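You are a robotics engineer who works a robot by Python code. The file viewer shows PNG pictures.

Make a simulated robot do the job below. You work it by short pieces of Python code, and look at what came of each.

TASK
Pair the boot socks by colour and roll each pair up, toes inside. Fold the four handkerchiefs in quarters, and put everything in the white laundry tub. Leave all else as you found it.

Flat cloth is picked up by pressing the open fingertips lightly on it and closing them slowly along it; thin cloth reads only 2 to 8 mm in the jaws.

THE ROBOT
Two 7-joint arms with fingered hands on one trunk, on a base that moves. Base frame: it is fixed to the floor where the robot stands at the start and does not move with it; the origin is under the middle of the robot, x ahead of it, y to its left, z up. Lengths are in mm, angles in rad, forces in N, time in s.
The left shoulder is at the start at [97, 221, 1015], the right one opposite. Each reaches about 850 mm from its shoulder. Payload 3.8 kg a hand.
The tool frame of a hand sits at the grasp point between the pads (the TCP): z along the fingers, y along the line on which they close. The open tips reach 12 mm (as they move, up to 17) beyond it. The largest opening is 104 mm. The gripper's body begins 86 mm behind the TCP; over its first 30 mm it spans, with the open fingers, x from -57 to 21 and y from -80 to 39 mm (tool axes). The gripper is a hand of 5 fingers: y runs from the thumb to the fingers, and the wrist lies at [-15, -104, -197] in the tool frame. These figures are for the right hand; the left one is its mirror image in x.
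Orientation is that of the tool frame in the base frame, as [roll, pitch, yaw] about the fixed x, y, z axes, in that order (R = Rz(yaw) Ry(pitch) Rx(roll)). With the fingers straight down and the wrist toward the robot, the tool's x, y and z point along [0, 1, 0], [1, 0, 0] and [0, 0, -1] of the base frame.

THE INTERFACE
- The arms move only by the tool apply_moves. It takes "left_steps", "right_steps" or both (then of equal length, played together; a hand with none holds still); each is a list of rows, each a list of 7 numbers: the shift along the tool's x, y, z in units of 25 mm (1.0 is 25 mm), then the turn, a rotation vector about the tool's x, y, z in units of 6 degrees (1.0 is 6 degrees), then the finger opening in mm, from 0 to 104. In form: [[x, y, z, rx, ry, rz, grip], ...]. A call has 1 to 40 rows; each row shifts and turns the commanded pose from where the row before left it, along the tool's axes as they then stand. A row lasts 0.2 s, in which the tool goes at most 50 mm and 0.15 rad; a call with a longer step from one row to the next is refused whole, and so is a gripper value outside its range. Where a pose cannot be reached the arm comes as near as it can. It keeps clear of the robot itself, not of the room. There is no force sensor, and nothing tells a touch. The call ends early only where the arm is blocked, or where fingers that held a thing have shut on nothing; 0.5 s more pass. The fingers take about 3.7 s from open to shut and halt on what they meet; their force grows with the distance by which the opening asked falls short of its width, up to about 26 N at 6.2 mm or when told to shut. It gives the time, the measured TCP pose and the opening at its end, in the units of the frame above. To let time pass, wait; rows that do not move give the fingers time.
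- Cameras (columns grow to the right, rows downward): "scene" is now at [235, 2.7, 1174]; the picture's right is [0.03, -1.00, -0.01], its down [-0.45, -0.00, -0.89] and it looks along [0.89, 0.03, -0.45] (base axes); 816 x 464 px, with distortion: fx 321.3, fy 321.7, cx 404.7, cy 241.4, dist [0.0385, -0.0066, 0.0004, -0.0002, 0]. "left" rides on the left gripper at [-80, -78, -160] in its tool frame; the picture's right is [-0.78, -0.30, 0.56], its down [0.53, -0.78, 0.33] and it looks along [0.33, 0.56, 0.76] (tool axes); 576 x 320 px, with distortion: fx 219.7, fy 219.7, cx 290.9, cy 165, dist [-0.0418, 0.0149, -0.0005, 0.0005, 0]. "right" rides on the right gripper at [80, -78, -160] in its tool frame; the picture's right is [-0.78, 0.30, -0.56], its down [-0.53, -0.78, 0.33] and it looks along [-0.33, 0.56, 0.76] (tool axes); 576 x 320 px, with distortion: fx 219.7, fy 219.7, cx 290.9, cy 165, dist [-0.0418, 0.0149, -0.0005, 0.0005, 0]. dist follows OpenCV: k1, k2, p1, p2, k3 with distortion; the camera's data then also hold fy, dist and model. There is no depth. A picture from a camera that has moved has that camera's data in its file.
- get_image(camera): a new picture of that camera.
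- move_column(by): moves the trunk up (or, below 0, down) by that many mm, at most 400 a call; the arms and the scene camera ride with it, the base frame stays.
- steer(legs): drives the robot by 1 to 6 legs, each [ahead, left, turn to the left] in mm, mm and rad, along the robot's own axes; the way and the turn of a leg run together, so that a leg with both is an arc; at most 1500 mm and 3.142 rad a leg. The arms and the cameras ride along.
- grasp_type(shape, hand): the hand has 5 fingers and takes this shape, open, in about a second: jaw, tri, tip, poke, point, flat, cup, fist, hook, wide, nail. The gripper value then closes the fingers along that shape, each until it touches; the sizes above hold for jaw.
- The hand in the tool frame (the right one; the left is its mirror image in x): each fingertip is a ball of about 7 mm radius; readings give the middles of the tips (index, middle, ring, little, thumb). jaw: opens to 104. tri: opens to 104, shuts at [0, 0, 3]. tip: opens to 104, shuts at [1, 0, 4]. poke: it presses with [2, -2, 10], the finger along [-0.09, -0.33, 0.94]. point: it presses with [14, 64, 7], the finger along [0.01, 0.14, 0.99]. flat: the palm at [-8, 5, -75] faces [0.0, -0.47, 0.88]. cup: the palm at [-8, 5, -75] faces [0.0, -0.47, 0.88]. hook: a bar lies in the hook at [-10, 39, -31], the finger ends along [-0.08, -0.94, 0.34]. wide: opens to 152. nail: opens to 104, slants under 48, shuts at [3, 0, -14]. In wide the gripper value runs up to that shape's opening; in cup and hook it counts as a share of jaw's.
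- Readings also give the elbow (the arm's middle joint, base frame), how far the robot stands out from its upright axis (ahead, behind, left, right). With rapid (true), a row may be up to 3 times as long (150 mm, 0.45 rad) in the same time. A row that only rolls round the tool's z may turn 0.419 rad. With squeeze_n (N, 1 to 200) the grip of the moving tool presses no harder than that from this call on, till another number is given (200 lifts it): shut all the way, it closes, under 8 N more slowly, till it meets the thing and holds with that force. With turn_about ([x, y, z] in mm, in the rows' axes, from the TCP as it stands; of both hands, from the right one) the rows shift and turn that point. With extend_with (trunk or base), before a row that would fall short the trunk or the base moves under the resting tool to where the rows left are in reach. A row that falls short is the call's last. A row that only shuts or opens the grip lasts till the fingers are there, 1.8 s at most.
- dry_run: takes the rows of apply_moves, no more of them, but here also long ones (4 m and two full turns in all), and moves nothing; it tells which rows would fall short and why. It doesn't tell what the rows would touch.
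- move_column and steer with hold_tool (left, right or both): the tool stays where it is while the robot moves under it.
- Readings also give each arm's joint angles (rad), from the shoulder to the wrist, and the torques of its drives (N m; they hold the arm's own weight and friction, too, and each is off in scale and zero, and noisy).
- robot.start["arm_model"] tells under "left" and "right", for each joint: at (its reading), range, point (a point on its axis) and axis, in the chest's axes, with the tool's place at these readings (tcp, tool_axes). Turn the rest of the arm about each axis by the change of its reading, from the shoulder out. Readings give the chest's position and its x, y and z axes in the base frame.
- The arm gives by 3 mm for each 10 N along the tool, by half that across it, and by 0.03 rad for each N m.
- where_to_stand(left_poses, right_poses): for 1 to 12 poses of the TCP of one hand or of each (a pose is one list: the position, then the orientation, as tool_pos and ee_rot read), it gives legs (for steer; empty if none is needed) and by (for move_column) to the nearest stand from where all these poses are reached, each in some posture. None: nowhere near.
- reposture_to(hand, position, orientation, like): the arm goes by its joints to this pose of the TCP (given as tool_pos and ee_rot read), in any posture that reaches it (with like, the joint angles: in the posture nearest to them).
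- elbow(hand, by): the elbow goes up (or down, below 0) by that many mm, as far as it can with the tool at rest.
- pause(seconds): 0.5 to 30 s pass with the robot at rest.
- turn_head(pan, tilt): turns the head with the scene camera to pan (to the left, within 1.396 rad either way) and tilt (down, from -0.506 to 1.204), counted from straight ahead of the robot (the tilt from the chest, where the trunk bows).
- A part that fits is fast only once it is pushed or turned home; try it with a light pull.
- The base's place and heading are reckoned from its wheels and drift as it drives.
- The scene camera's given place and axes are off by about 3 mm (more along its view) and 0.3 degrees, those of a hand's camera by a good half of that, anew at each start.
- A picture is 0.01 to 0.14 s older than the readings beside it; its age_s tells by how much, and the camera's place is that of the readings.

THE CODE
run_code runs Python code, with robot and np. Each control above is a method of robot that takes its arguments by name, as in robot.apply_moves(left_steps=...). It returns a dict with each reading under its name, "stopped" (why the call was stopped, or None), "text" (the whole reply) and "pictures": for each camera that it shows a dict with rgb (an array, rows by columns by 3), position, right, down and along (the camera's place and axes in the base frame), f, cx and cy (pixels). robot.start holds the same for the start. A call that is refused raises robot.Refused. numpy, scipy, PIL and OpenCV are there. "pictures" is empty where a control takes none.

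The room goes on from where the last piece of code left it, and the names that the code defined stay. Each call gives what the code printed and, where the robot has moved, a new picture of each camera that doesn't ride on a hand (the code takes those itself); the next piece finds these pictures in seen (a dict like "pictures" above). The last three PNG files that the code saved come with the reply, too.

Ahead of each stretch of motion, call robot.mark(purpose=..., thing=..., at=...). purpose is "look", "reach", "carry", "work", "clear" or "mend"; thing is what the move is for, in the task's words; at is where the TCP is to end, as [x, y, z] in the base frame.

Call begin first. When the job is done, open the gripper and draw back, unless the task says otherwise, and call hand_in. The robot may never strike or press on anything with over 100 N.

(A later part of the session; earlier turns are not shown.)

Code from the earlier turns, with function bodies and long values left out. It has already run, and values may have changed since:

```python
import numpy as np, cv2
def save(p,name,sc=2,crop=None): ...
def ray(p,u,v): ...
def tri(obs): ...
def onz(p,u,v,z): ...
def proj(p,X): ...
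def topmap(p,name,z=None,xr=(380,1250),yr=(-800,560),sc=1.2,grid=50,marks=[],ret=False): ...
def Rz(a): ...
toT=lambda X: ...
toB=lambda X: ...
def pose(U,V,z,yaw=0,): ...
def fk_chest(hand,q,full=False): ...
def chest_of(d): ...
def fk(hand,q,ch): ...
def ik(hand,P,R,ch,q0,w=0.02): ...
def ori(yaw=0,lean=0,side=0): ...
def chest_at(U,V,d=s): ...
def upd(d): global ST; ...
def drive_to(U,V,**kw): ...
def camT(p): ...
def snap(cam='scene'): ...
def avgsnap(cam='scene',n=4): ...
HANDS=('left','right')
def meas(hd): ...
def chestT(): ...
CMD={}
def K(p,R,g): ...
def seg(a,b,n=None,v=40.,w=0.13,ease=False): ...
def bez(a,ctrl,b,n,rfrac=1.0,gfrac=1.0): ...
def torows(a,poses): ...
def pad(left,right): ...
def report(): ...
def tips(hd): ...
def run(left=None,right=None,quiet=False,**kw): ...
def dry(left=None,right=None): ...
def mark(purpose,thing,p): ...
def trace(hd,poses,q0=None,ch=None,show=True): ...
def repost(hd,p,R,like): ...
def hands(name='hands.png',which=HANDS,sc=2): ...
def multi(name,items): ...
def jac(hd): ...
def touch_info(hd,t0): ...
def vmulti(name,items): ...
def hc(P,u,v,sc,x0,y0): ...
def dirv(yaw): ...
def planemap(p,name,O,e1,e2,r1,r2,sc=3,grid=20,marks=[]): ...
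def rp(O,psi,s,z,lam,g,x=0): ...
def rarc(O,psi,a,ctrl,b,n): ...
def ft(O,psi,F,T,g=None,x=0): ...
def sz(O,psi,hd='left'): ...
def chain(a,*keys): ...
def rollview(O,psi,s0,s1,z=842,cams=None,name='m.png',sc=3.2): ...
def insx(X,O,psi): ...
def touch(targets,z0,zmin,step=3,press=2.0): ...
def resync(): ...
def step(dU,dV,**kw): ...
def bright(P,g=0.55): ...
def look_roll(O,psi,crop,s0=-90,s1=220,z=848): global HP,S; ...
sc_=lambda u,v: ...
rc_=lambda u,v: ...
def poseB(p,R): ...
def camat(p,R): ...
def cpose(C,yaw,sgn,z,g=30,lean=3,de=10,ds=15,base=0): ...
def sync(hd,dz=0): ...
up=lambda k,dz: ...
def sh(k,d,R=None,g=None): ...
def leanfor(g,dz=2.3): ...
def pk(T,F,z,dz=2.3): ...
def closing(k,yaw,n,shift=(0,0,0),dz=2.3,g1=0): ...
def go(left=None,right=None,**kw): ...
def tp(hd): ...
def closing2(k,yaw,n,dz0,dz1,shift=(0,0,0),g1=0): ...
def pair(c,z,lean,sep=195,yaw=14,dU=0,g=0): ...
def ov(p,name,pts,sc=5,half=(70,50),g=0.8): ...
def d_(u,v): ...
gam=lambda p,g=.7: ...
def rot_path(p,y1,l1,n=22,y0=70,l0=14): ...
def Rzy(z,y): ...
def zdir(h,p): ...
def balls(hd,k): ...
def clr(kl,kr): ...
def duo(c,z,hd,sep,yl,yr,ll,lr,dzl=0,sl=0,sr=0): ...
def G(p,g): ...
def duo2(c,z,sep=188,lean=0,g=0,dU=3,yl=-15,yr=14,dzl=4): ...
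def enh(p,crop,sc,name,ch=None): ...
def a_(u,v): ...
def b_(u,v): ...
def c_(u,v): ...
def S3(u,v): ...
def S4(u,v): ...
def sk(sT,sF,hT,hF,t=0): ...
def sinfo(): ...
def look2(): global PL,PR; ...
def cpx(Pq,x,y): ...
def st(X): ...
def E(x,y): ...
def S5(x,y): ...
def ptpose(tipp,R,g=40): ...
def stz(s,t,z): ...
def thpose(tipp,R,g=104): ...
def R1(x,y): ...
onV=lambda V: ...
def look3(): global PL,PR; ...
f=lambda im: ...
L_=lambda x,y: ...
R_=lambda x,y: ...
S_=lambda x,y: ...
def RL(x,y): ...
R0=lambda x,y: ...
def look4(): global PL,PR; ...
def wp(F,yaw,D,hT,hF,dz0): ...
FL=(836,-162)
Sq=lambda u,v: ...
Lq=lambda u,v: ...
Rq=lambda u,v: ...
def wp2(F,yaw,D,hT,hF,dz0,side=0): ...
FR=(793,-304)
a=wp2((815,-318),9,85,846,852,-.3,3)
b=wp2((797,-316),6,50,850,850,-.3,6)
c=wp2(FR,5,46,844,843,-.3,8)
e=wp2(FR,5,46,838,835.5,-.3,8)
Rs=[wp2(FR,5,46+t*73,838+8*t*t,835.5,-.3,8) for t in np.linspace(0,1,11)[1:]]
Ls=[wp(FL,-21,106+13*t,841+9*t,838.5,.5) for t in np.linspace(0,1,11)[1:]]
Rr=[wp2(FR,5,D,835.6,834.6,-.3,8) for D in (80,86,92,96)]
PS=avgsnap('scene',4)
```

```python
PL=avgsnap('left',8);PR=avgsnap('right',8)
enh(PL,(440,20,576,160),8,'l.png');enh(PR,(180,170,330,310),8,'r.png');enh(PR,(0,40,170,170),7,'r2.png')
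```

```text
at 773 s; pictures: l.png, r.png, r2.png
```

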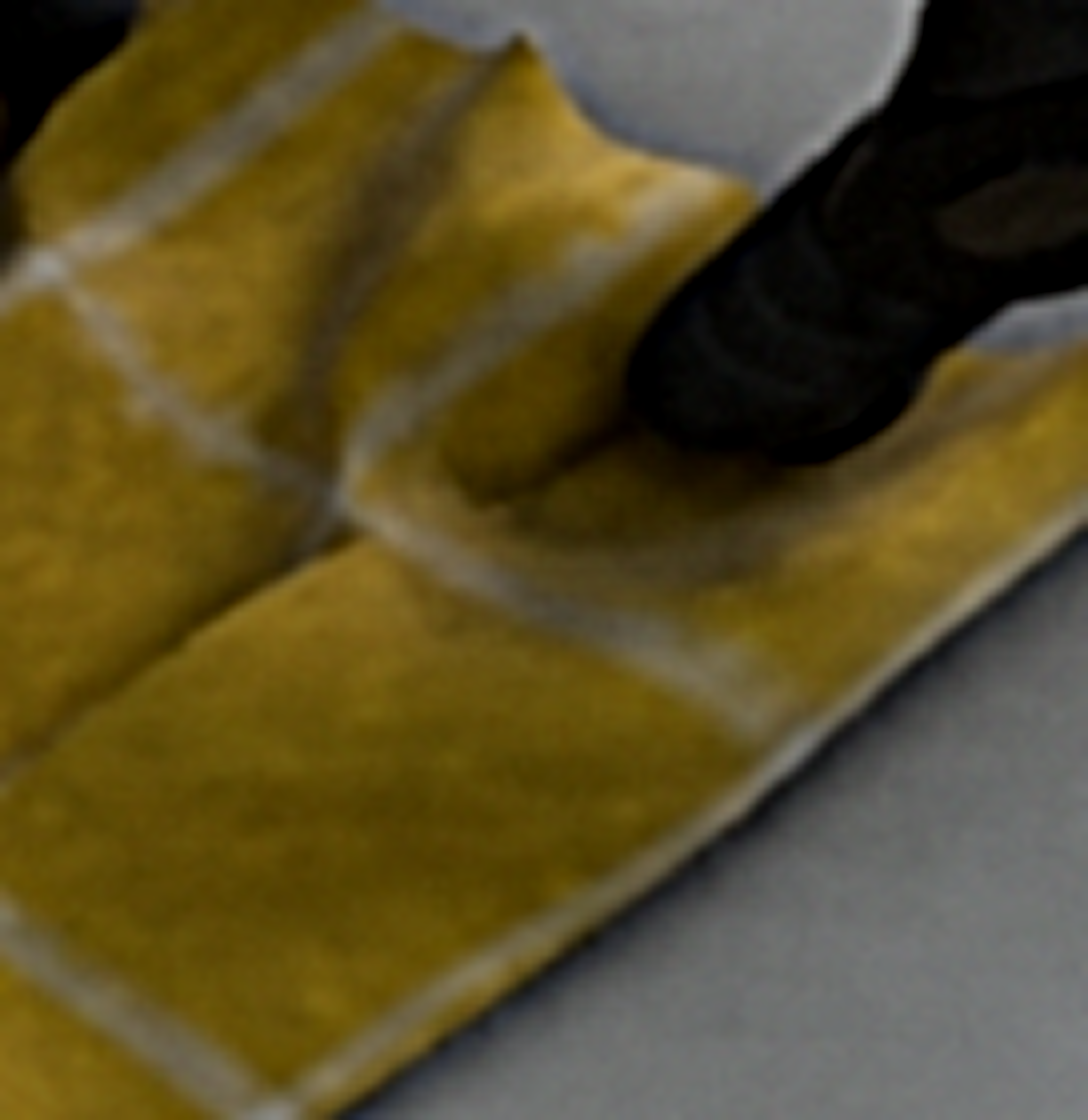

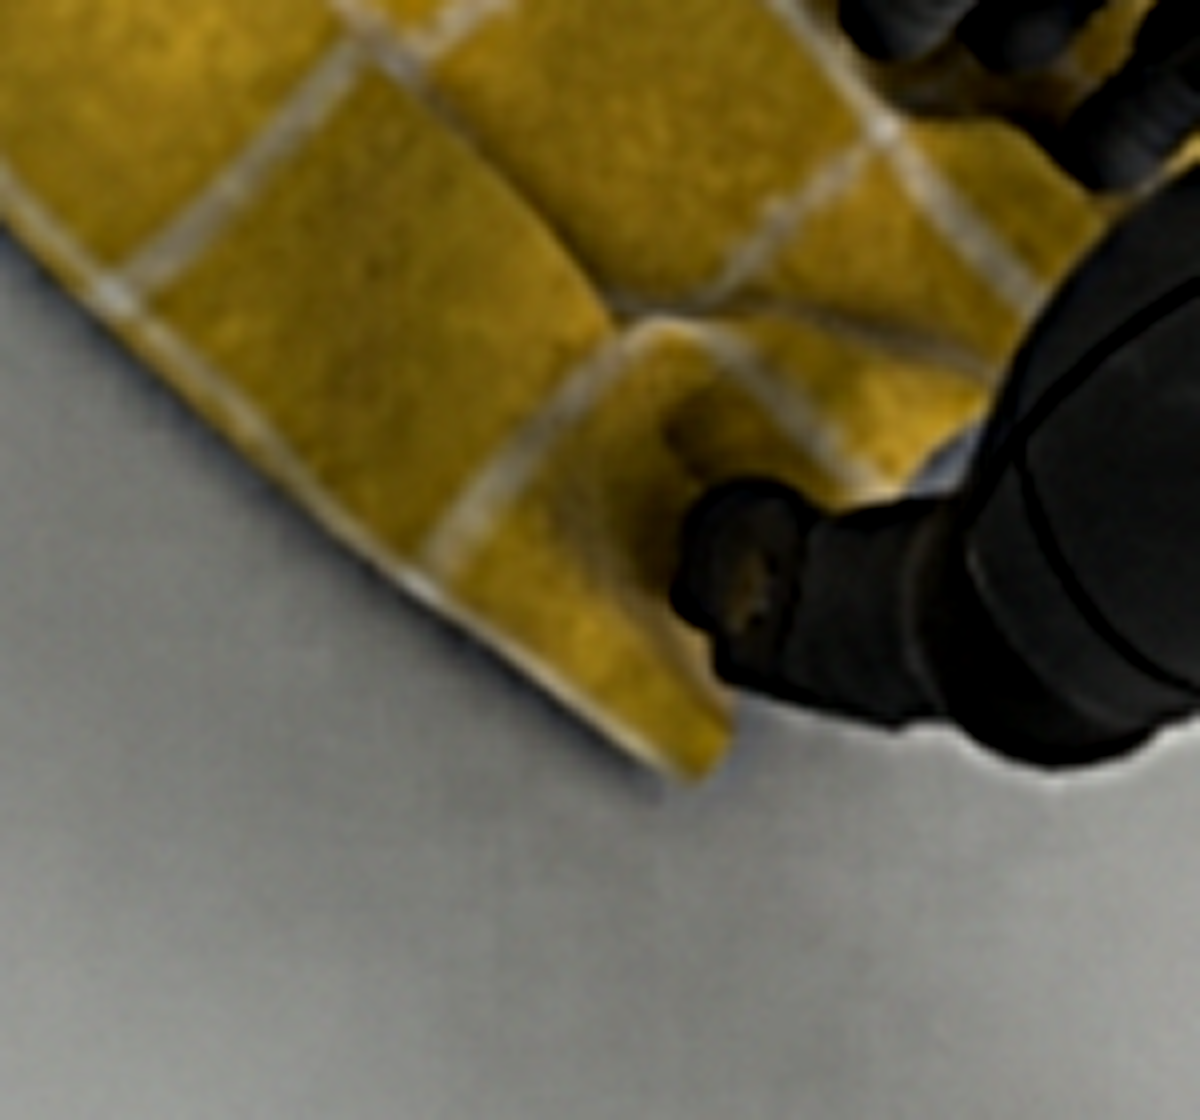

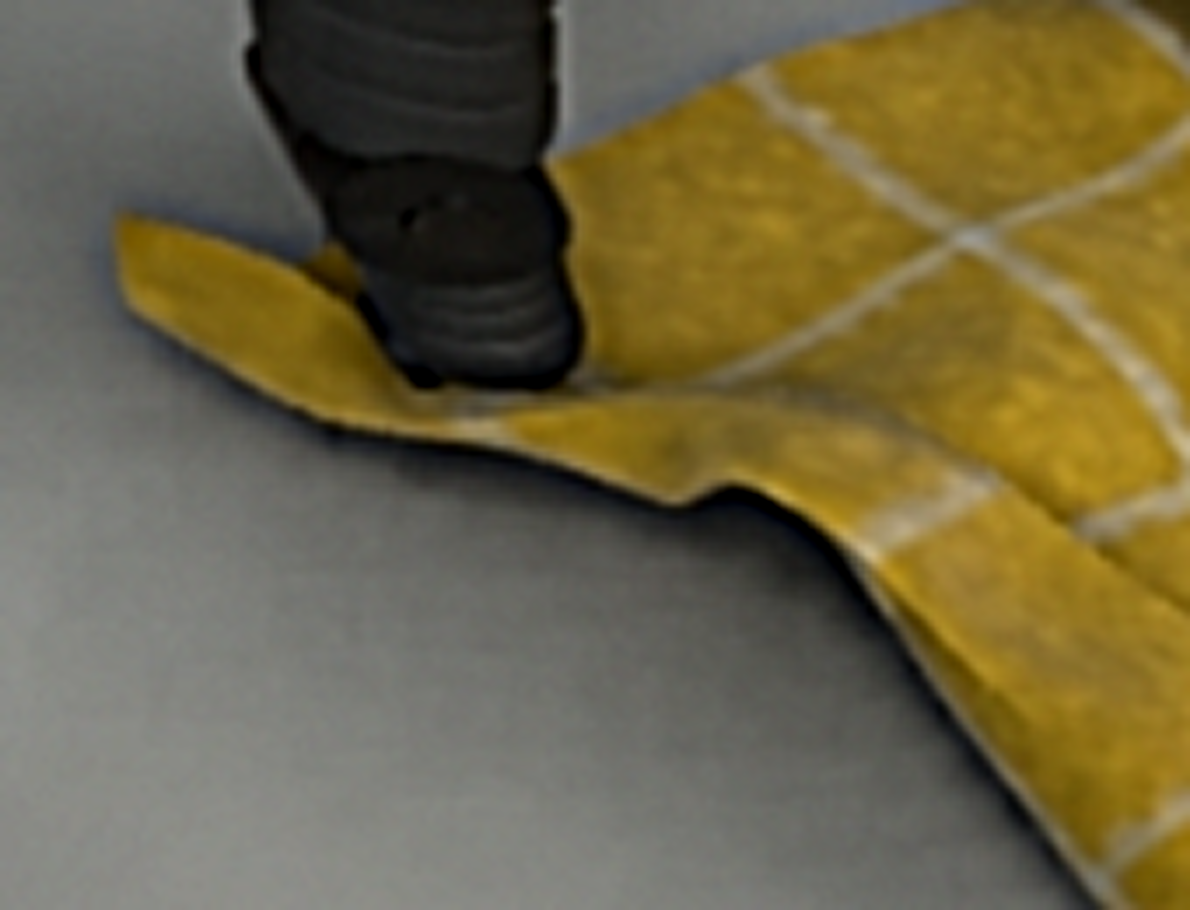

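```python
Rs=[wp2(FR,5,D,h,834.8,-.3,8) for D,h in ((100,836.5),(104,838.5),(108,841),(112,844),(116,847),(119,850))]
Ls=[wp(FL,-21,D,h,838.5,.5) for D,h in ((108,842),(110,843.5),(112,845.5),(115,848),(117,850.5),(119,853))]
print([round(float(clr(x,y)[0])) for x,y in zip(Ls,Rs)])
d=go(left=Ls,right=Rs);print(tp('left'),tp('right'))
P=hands('h.png',HANDS,2)
PS=avgsnap('scene',4);enh(PS,(320,230,520,340),6,'s.png')
```

```text
[8, 8, 7, 6, 5, 4]
left p [ 779.4 -140.7  849.4] err [-1.  -0.   3.6] rot [-0.  -0.4  0.2] open 99.4 q [ 0.99  0.78 -1.14  2.16  0.7  -1.4   0.87] elb [ 577.  201. 1013.]
right p [ 733.6 -308.3  845.4] err [-0.1  0.9  3. ] rot [-0.1 -0.7  0. ] open 97.6 q [ 0.86  0.99 -1.09  2.37  0.64 -1.37  1.22] elb [ 525. -657. 1024.]
[[831.5, -167.6, 840.2], [838.6, -151.5, 838.7], [724.3, -119.8, 854.0]] [[786.2, -297.6, 836.7], [800.0, -312.9, 833.9], [675.3, -313.2, 850.2]]
at 775 s; pictures: scene, h.png, s.png
```

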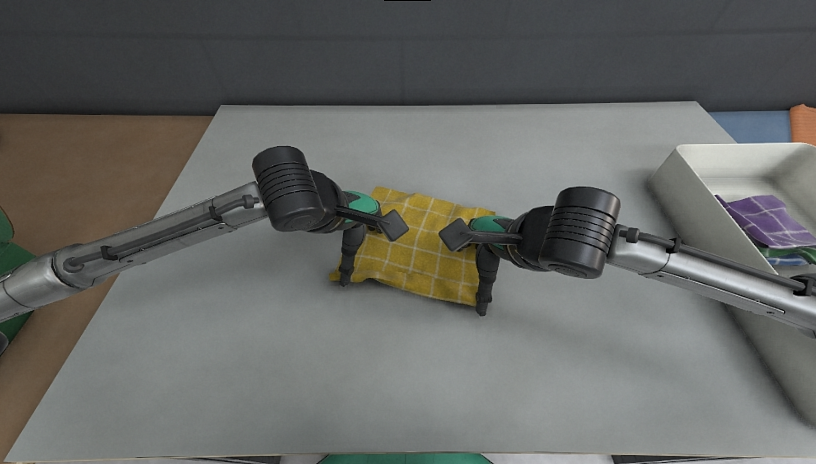

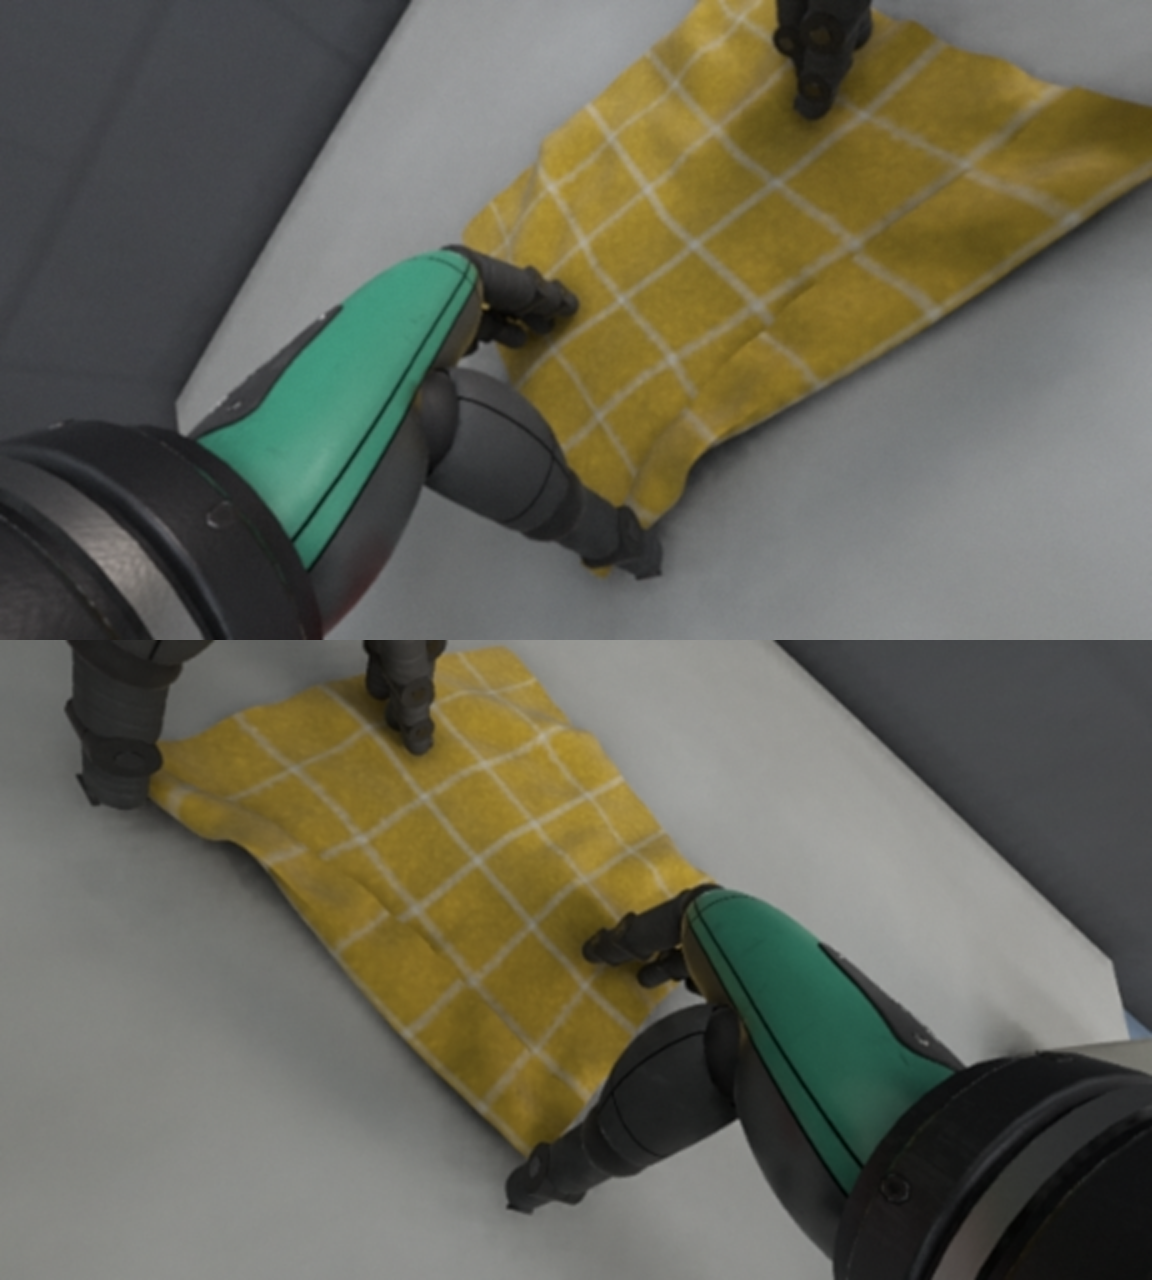

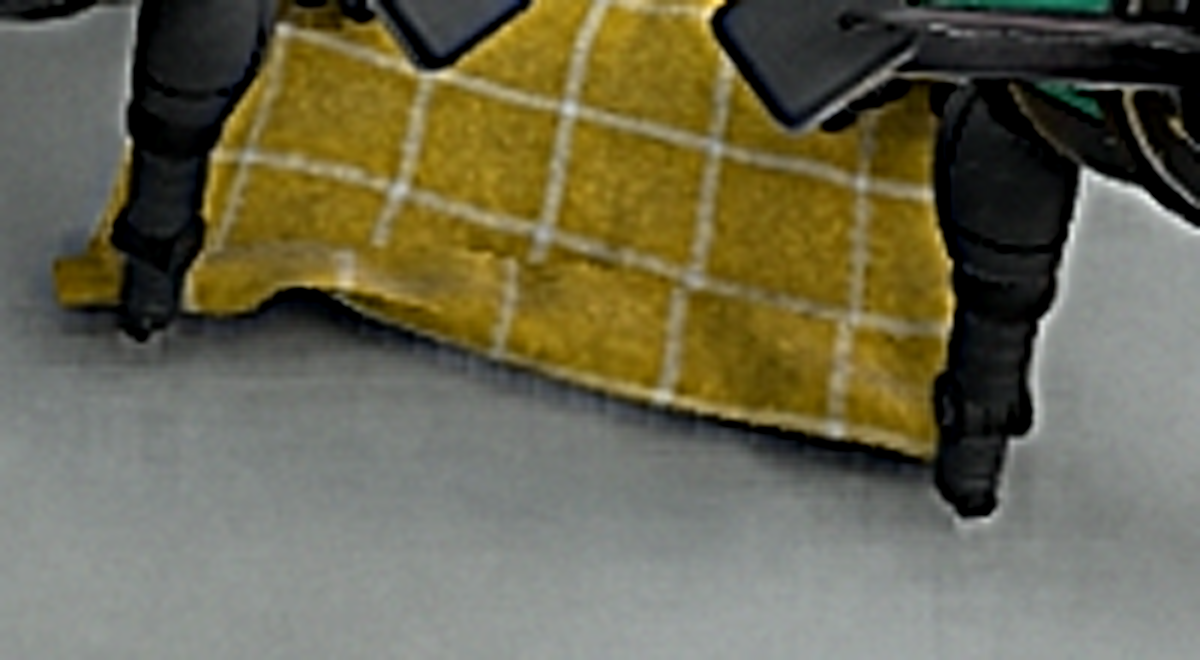

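```python
PL=avgsnap('left',6);PR=avgsnap('right',6)
topmap(PR,'mr.png',829,(640,960),(-400,-60),3,20)
topmap(PL,'ml.png',833,(640,960),(-400,-60),3,20)
```

```text
at 775 s; pictures: mr.png, ml.png
```

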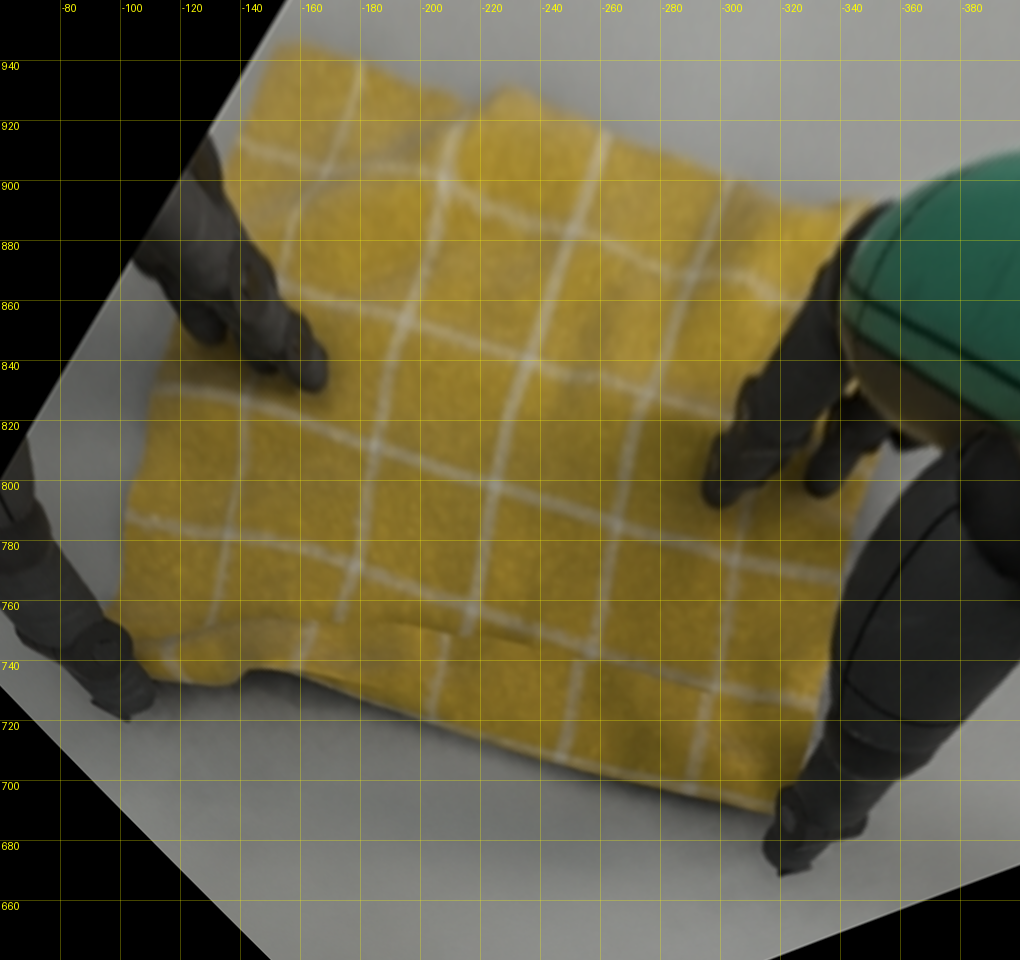

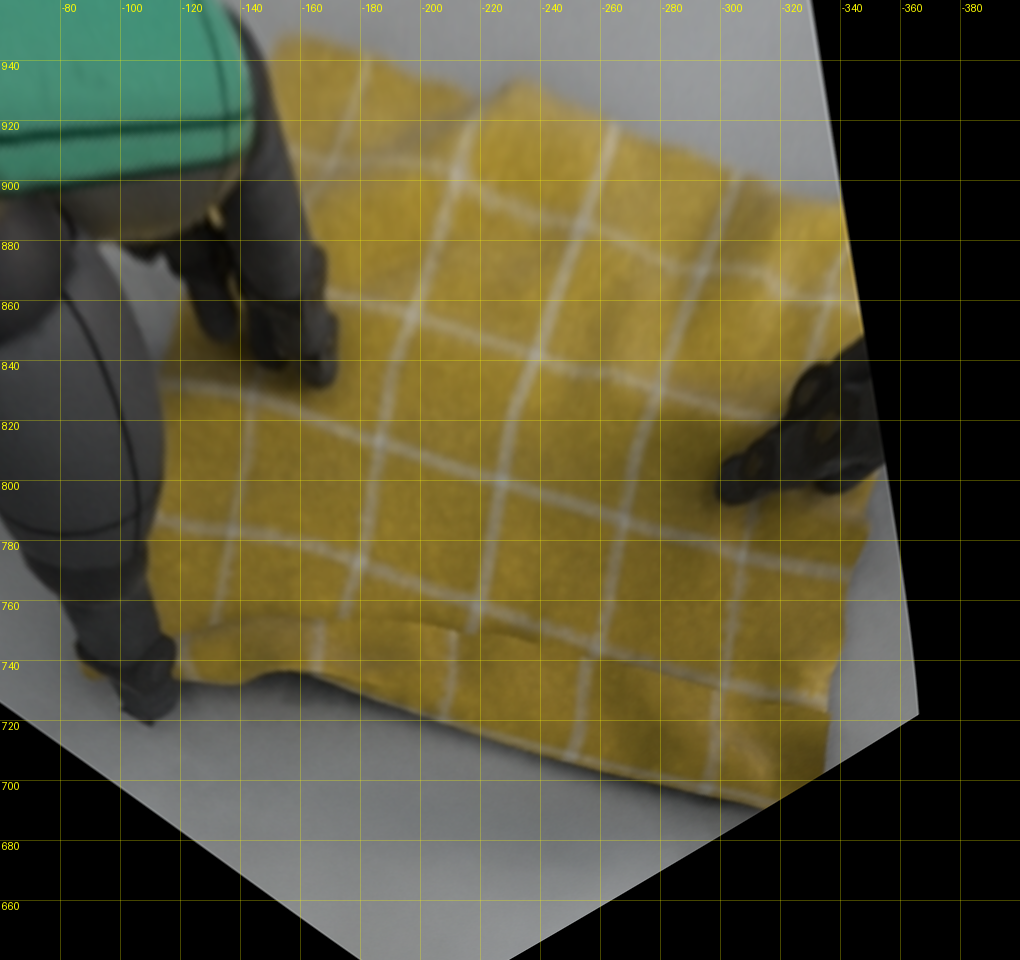

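```python
pinL=K((868,-205,838.3),ori(-85,leanfor(70,.5)),70)
l1=up(CMD['left'],22); l2=K((862,-198,866),ori(-80,1),72)
Lp=bez(CMD['left'],[(782,-141,885),(850,-185,880)],l2,12)+seg(l2,up(pinL,8),2)+seg(up(pinL,8),pinL,2)
yw=-10
T0=np.array([720.,-228]);FR=T0+dirv(yw)[:2]*75
e=wp2(FR,yw,75,835.5,834.3,-.3)
r1=K((737,-308,872),CMD['right'][1],95)
Rp=seg(CMD['right'],r1,4)+[r1]*2+bez(r1,[(748,-270,872)],up(e,14),8)+seg(up(e,14),e,3)
Lp2,Rp2=pad(Lp,Rp)
print([round(float(clr(x,y)[0])) for x,y in zip(Lp2,Rp2)], FR)
cl=[wp2(FR,yw,D,835.5,834.3,-.3) for D in (60,45,30)]
print([round(float(clr(pinL,y)[0])) for y in cl])
print(robot.dry_run(left_steps=torows(CMD['left'],Lp2),right_steps=torows(CMD['right'],Rp2))['text'])
```

```text
[10, 15, 21, 27, 33, 40, 33, 27, 23, 20, 20, 22, 20, 21, 21, 21, 21] [ 793.86058148 -241.02361333]
[13, 4, -5]
every row is in reach
left fingertips at the last pose, as now bent (base frame): [[902.0, -80.0, 835.0], [919.0, -76.0, 834.0], [935.0, -71.0, 837.0], [949.0, -63.0, 856.0], [874.0, 35.0, 835.0]]
right fingertips at the last pose, as now bent (base frame): [[847.0, -65.0, 830.0], [858.0, -82.0, 830.0], [849.0, -98.0, 833.0], [848.0, -114.0, 852.0], [729.0, -75.0, 834.0]]
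at 775 s; pictures: scene
```

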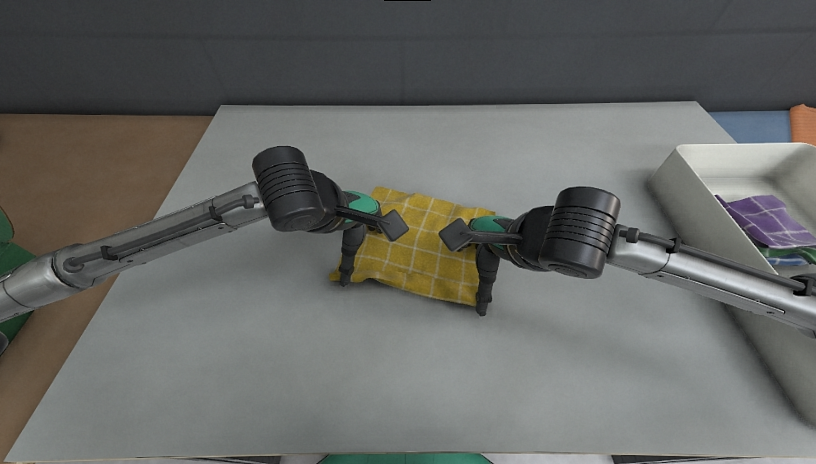

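```python
pinL=K((872,-205,838.3),ori(-92,leanfor(70,.5)),70)
l2=K((866,-199,866),ori(-86,1),72)
Lp=bez(CMD['left'],[(782,-141,885),(850,-185,880)],l2,12)+seg(l2,up(pinL,8),2)+seg(up(pinL,8),pinL,2)
T0=np.array([719.,-228]);FR=T0+dirv(yw)[:2]*72
e=wp2(FR,yw,72,835.5,834.3,-.3)
Rp=seg(CMD['right'],r1,4)+[r1]*2+bez(r1,[(748,-270,872)],up(e,14),8)+seg(up(e,14),e,3)
print([round(float(clr(pinL,wp2(FR,yw,D,835.5,834.3,-.3))[0])) for D in (60,45,30)])
mark('mend','yellow handkerchief: pin the sheet and raise the folded hem',e[0])
d=go(left=Lp,right=Rp);print(tp('left'),tp('right'))
P=hands('h.png',HANDS,2)
```

```text
[31, 23, 14]
left p [ 871.7 -205.2  841.9] err [-0.3 -0.2  3.6] rot [-0.   0.2  0.4] open 70.6 q [ 1.17  0.44 -1.1   1.36  1.54 -1.23 -0.88] elb [ 640.  113. 1022.]
right p [ 755.3 -234.7  839. ] err [ 0.9 -0.4  4.1] rot [-0.2 -0.6  0.1] open 57.6 q [ 0.98  0.53 -1.3   2.16  0.33 -1.8   1.5 ] elb [ 597. -551.  981.]
[[864.6, -246.8, 838.1], [881.3, -247.6, 838.1], [872.6, -161.8, 837.8]] [[790.8, -234.6, 834.3], [787.6, -251.9, 835.4], [719.0, -228.1, 835.4]]
at 779 s; pictures: scene, h.png
```

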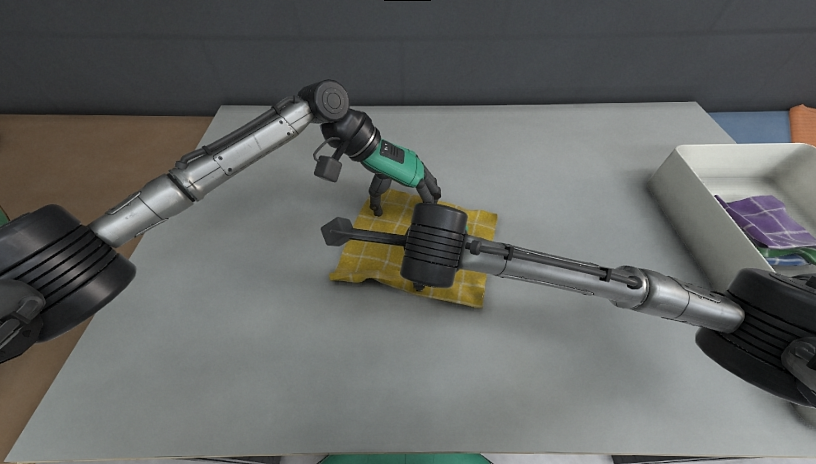

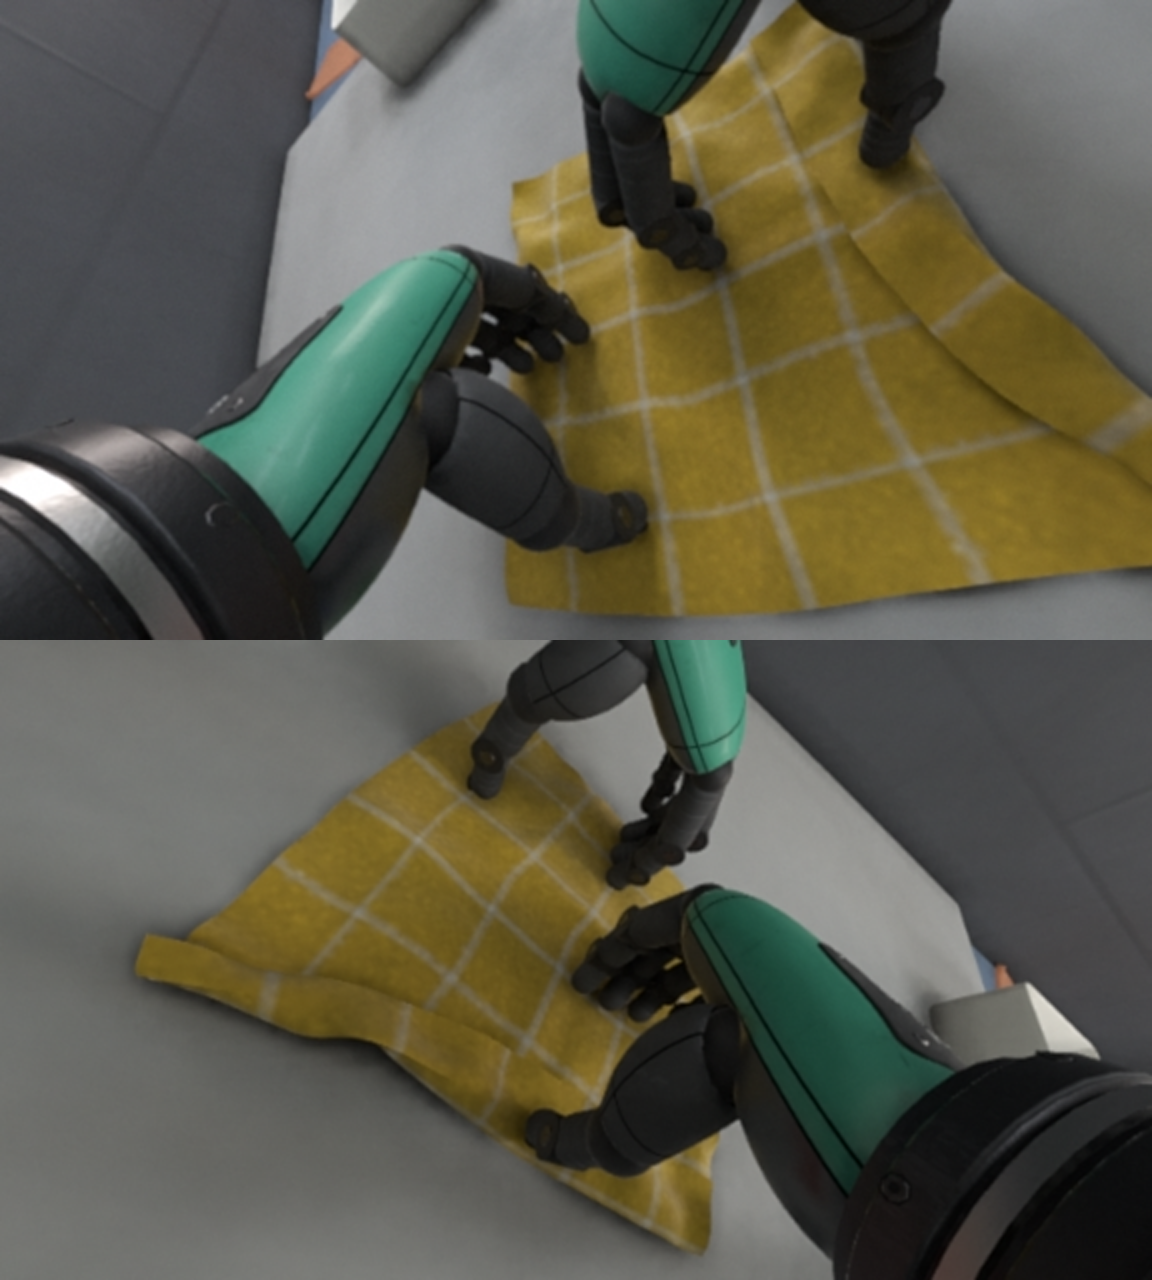

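```python
Rp=[wp2(FR,yw,D,835.8,834.3,-.3) for D in (67,62,57,52,47,43)]
d=go(right=Rp);print(tp('right'))
P=hands('h.png',HANDS,2)
```

```text
left p [ 871.5 -205.6  841.8] err [-0.5 -0.6  3.5] rot [ 0.  -0.1  0.3] open 55.8 q [ 1.17  0.44 -1.1   1.36  1.54 -1.23 -0.88] elb [ 641.  113. 1022.]
right p [ 768.7 -236.1  838.9] err [0.  0.7 3.9] rot [ 0.  -0.4 -0.1] open 28.1 q [ 0.99  0.52 -1.26  2.12  0.37 -1.77  1.47] elb [ 599. -551.  982.]
[[788.6, -234.0, 834.4], [787.0, -250.0, 835.1], [747.0, -232.1, 837.1]]
at 781 s; pictures: scene, h.png
```

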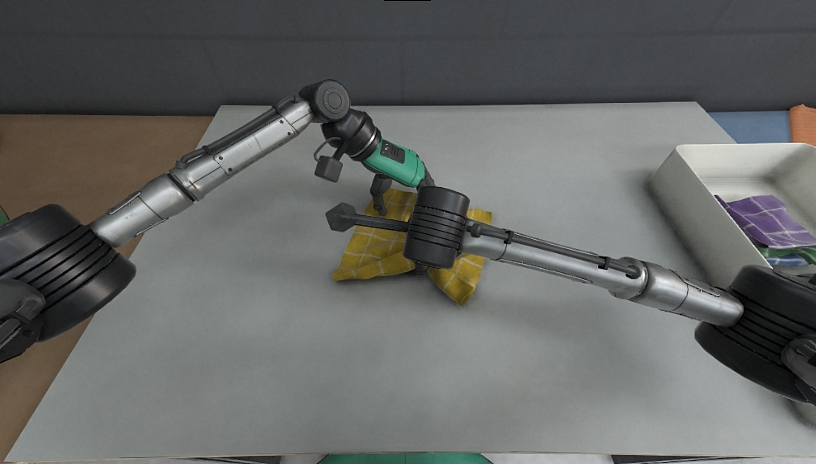

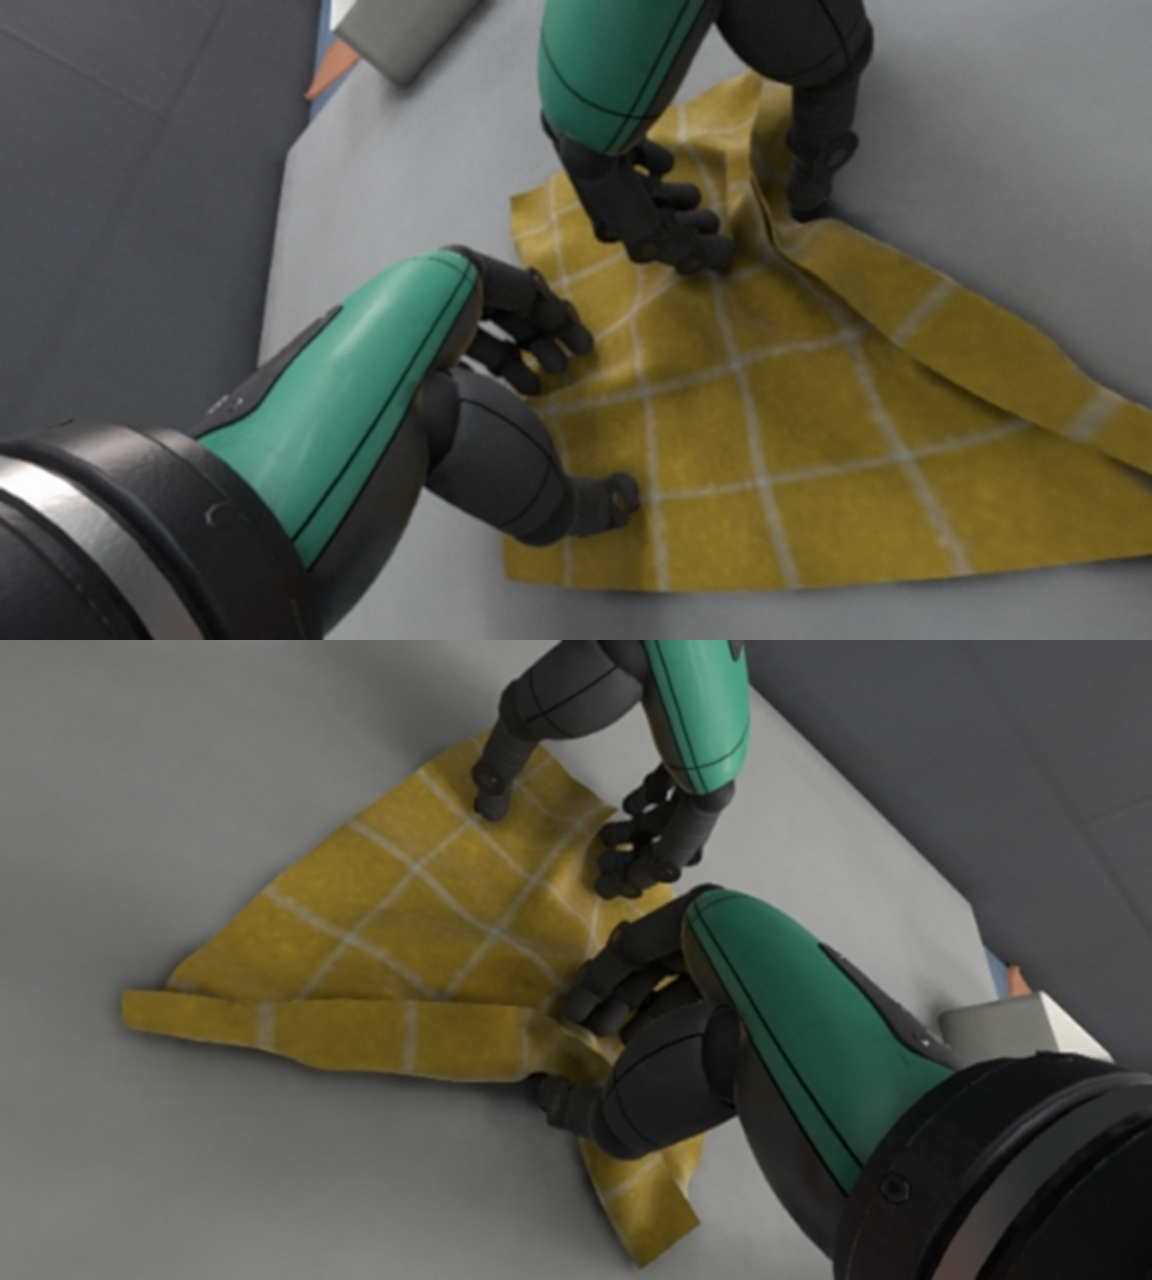

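```python
PL=avgsnap('left',8);PR=avgsnap('right',8)
enh(PL,(320,20,470,170),8,'l.png');enh(PR,(220,150,370,320),7,'r.png')
print(tp('left'))
```

```text
[[865.0, -241.5, 838.2], [881.4, -239.9, 838.0], [873.9, -169.2, 839.0]]
at 781 s; pictures: l.png, r.png
```

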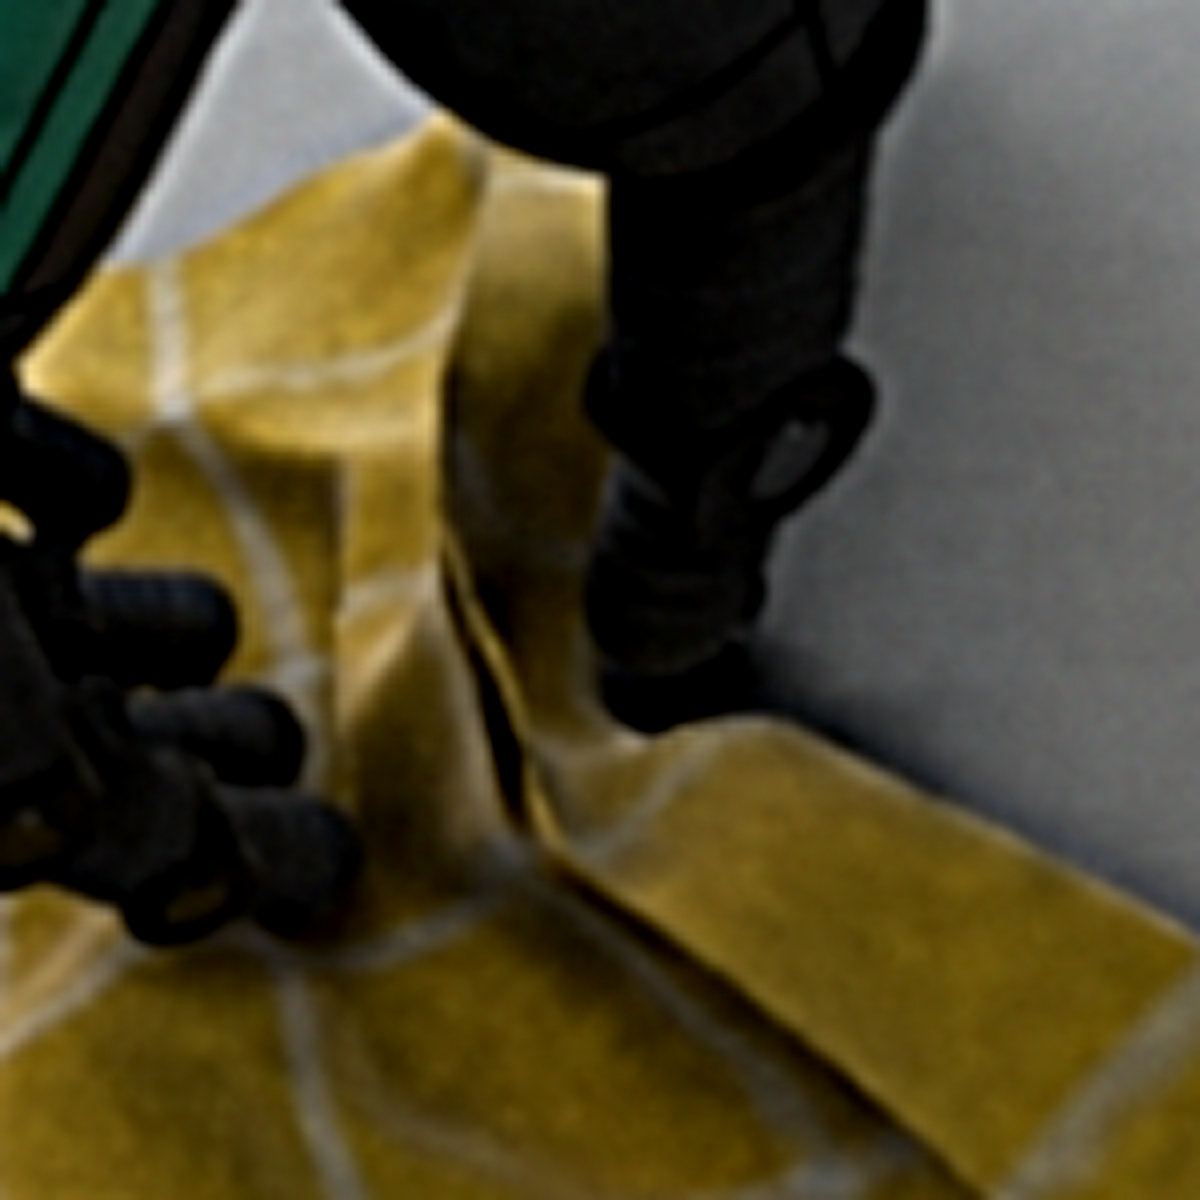

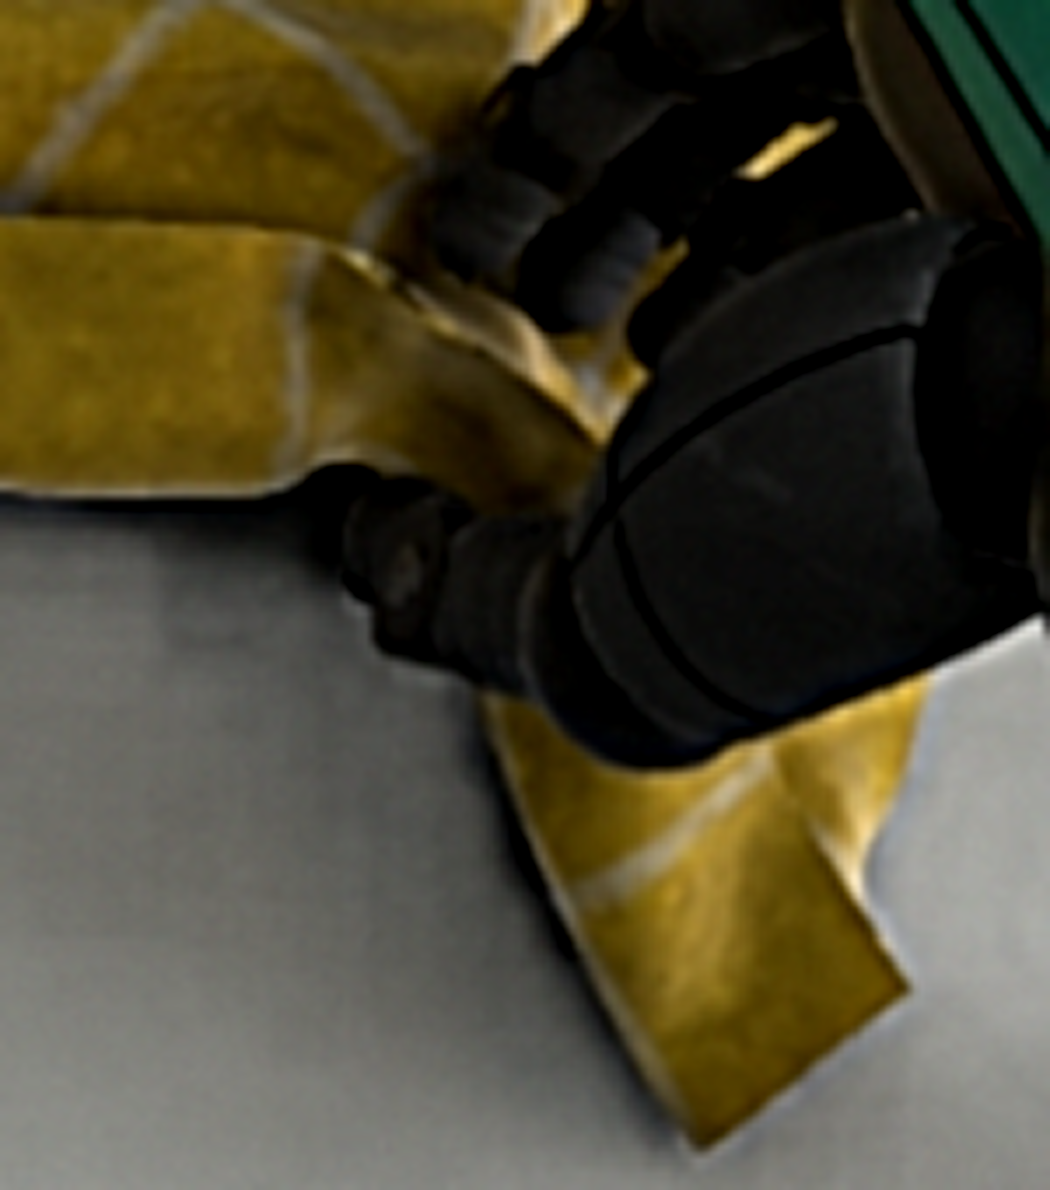

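```python
Lq=lambda u,v:(PL,320+u/8,20+v/8);Rq=lambda u,v:(PR,220+u/7,150+v/7)
for nm,a,b in [('edge c3',Lq(565,865),Rq(312,245)),('fold c3',Lq(735,730),Rq(290,470)),('edge hi',Lq(470,600),Rq(560,405))]:
    X,e_=tri([a,b]);print(nm,X.round(1),e_)
CMD['left']=(CMD['left'][0],CMD['left'][1],56.)
Rp=[wp2(FR,yw,D,835.8,834.3,-.3) for D in (39,35,31,28)]
d=go(left=[CMD['left']]*4,right=Rp);print(tp('right'))
PL=avgsnap('left',6);PR=avgsnap('right',6)
enh(PL,(320,20,470,170),7,'l.png');enh(PR,(220,150,370,320),6,'r.png')
```

```text
edge c3 [ 774.1 -207.9  855.1] [0.7, 0.7]
fold c3 [ 753.3 -217.9  840.6] [0.7, 0.7]
edge hi [ 765.5 -240.   856.1] [1.8, 1.8]
left p [ 871.7 -205.3  841.8] err [-0.3 -0.3  3.5] rot [ 0.  -0.   0.3] open 55.4 q [ 1.17  0.44 -1.1   1.36  1.54 -1.23 -0.88] elb [ 641.  113. 1022.]
right p [ 776.1 -237.8  838.2] err [0.  0.2 3.2] rot [ 0.2 -0.4 -0.1] open 11.9 q [ 1.01  0.53 -1.26  2.09  0.41 -1.75  1.46] elb [ 603. -551.  987.]
[[788.0, -234.3, 834.8], [783.9, -250.7, 835.0], [773.8, -236.0, 839.5]]
at 782 s; pictures: scene, l.png, r.png
```

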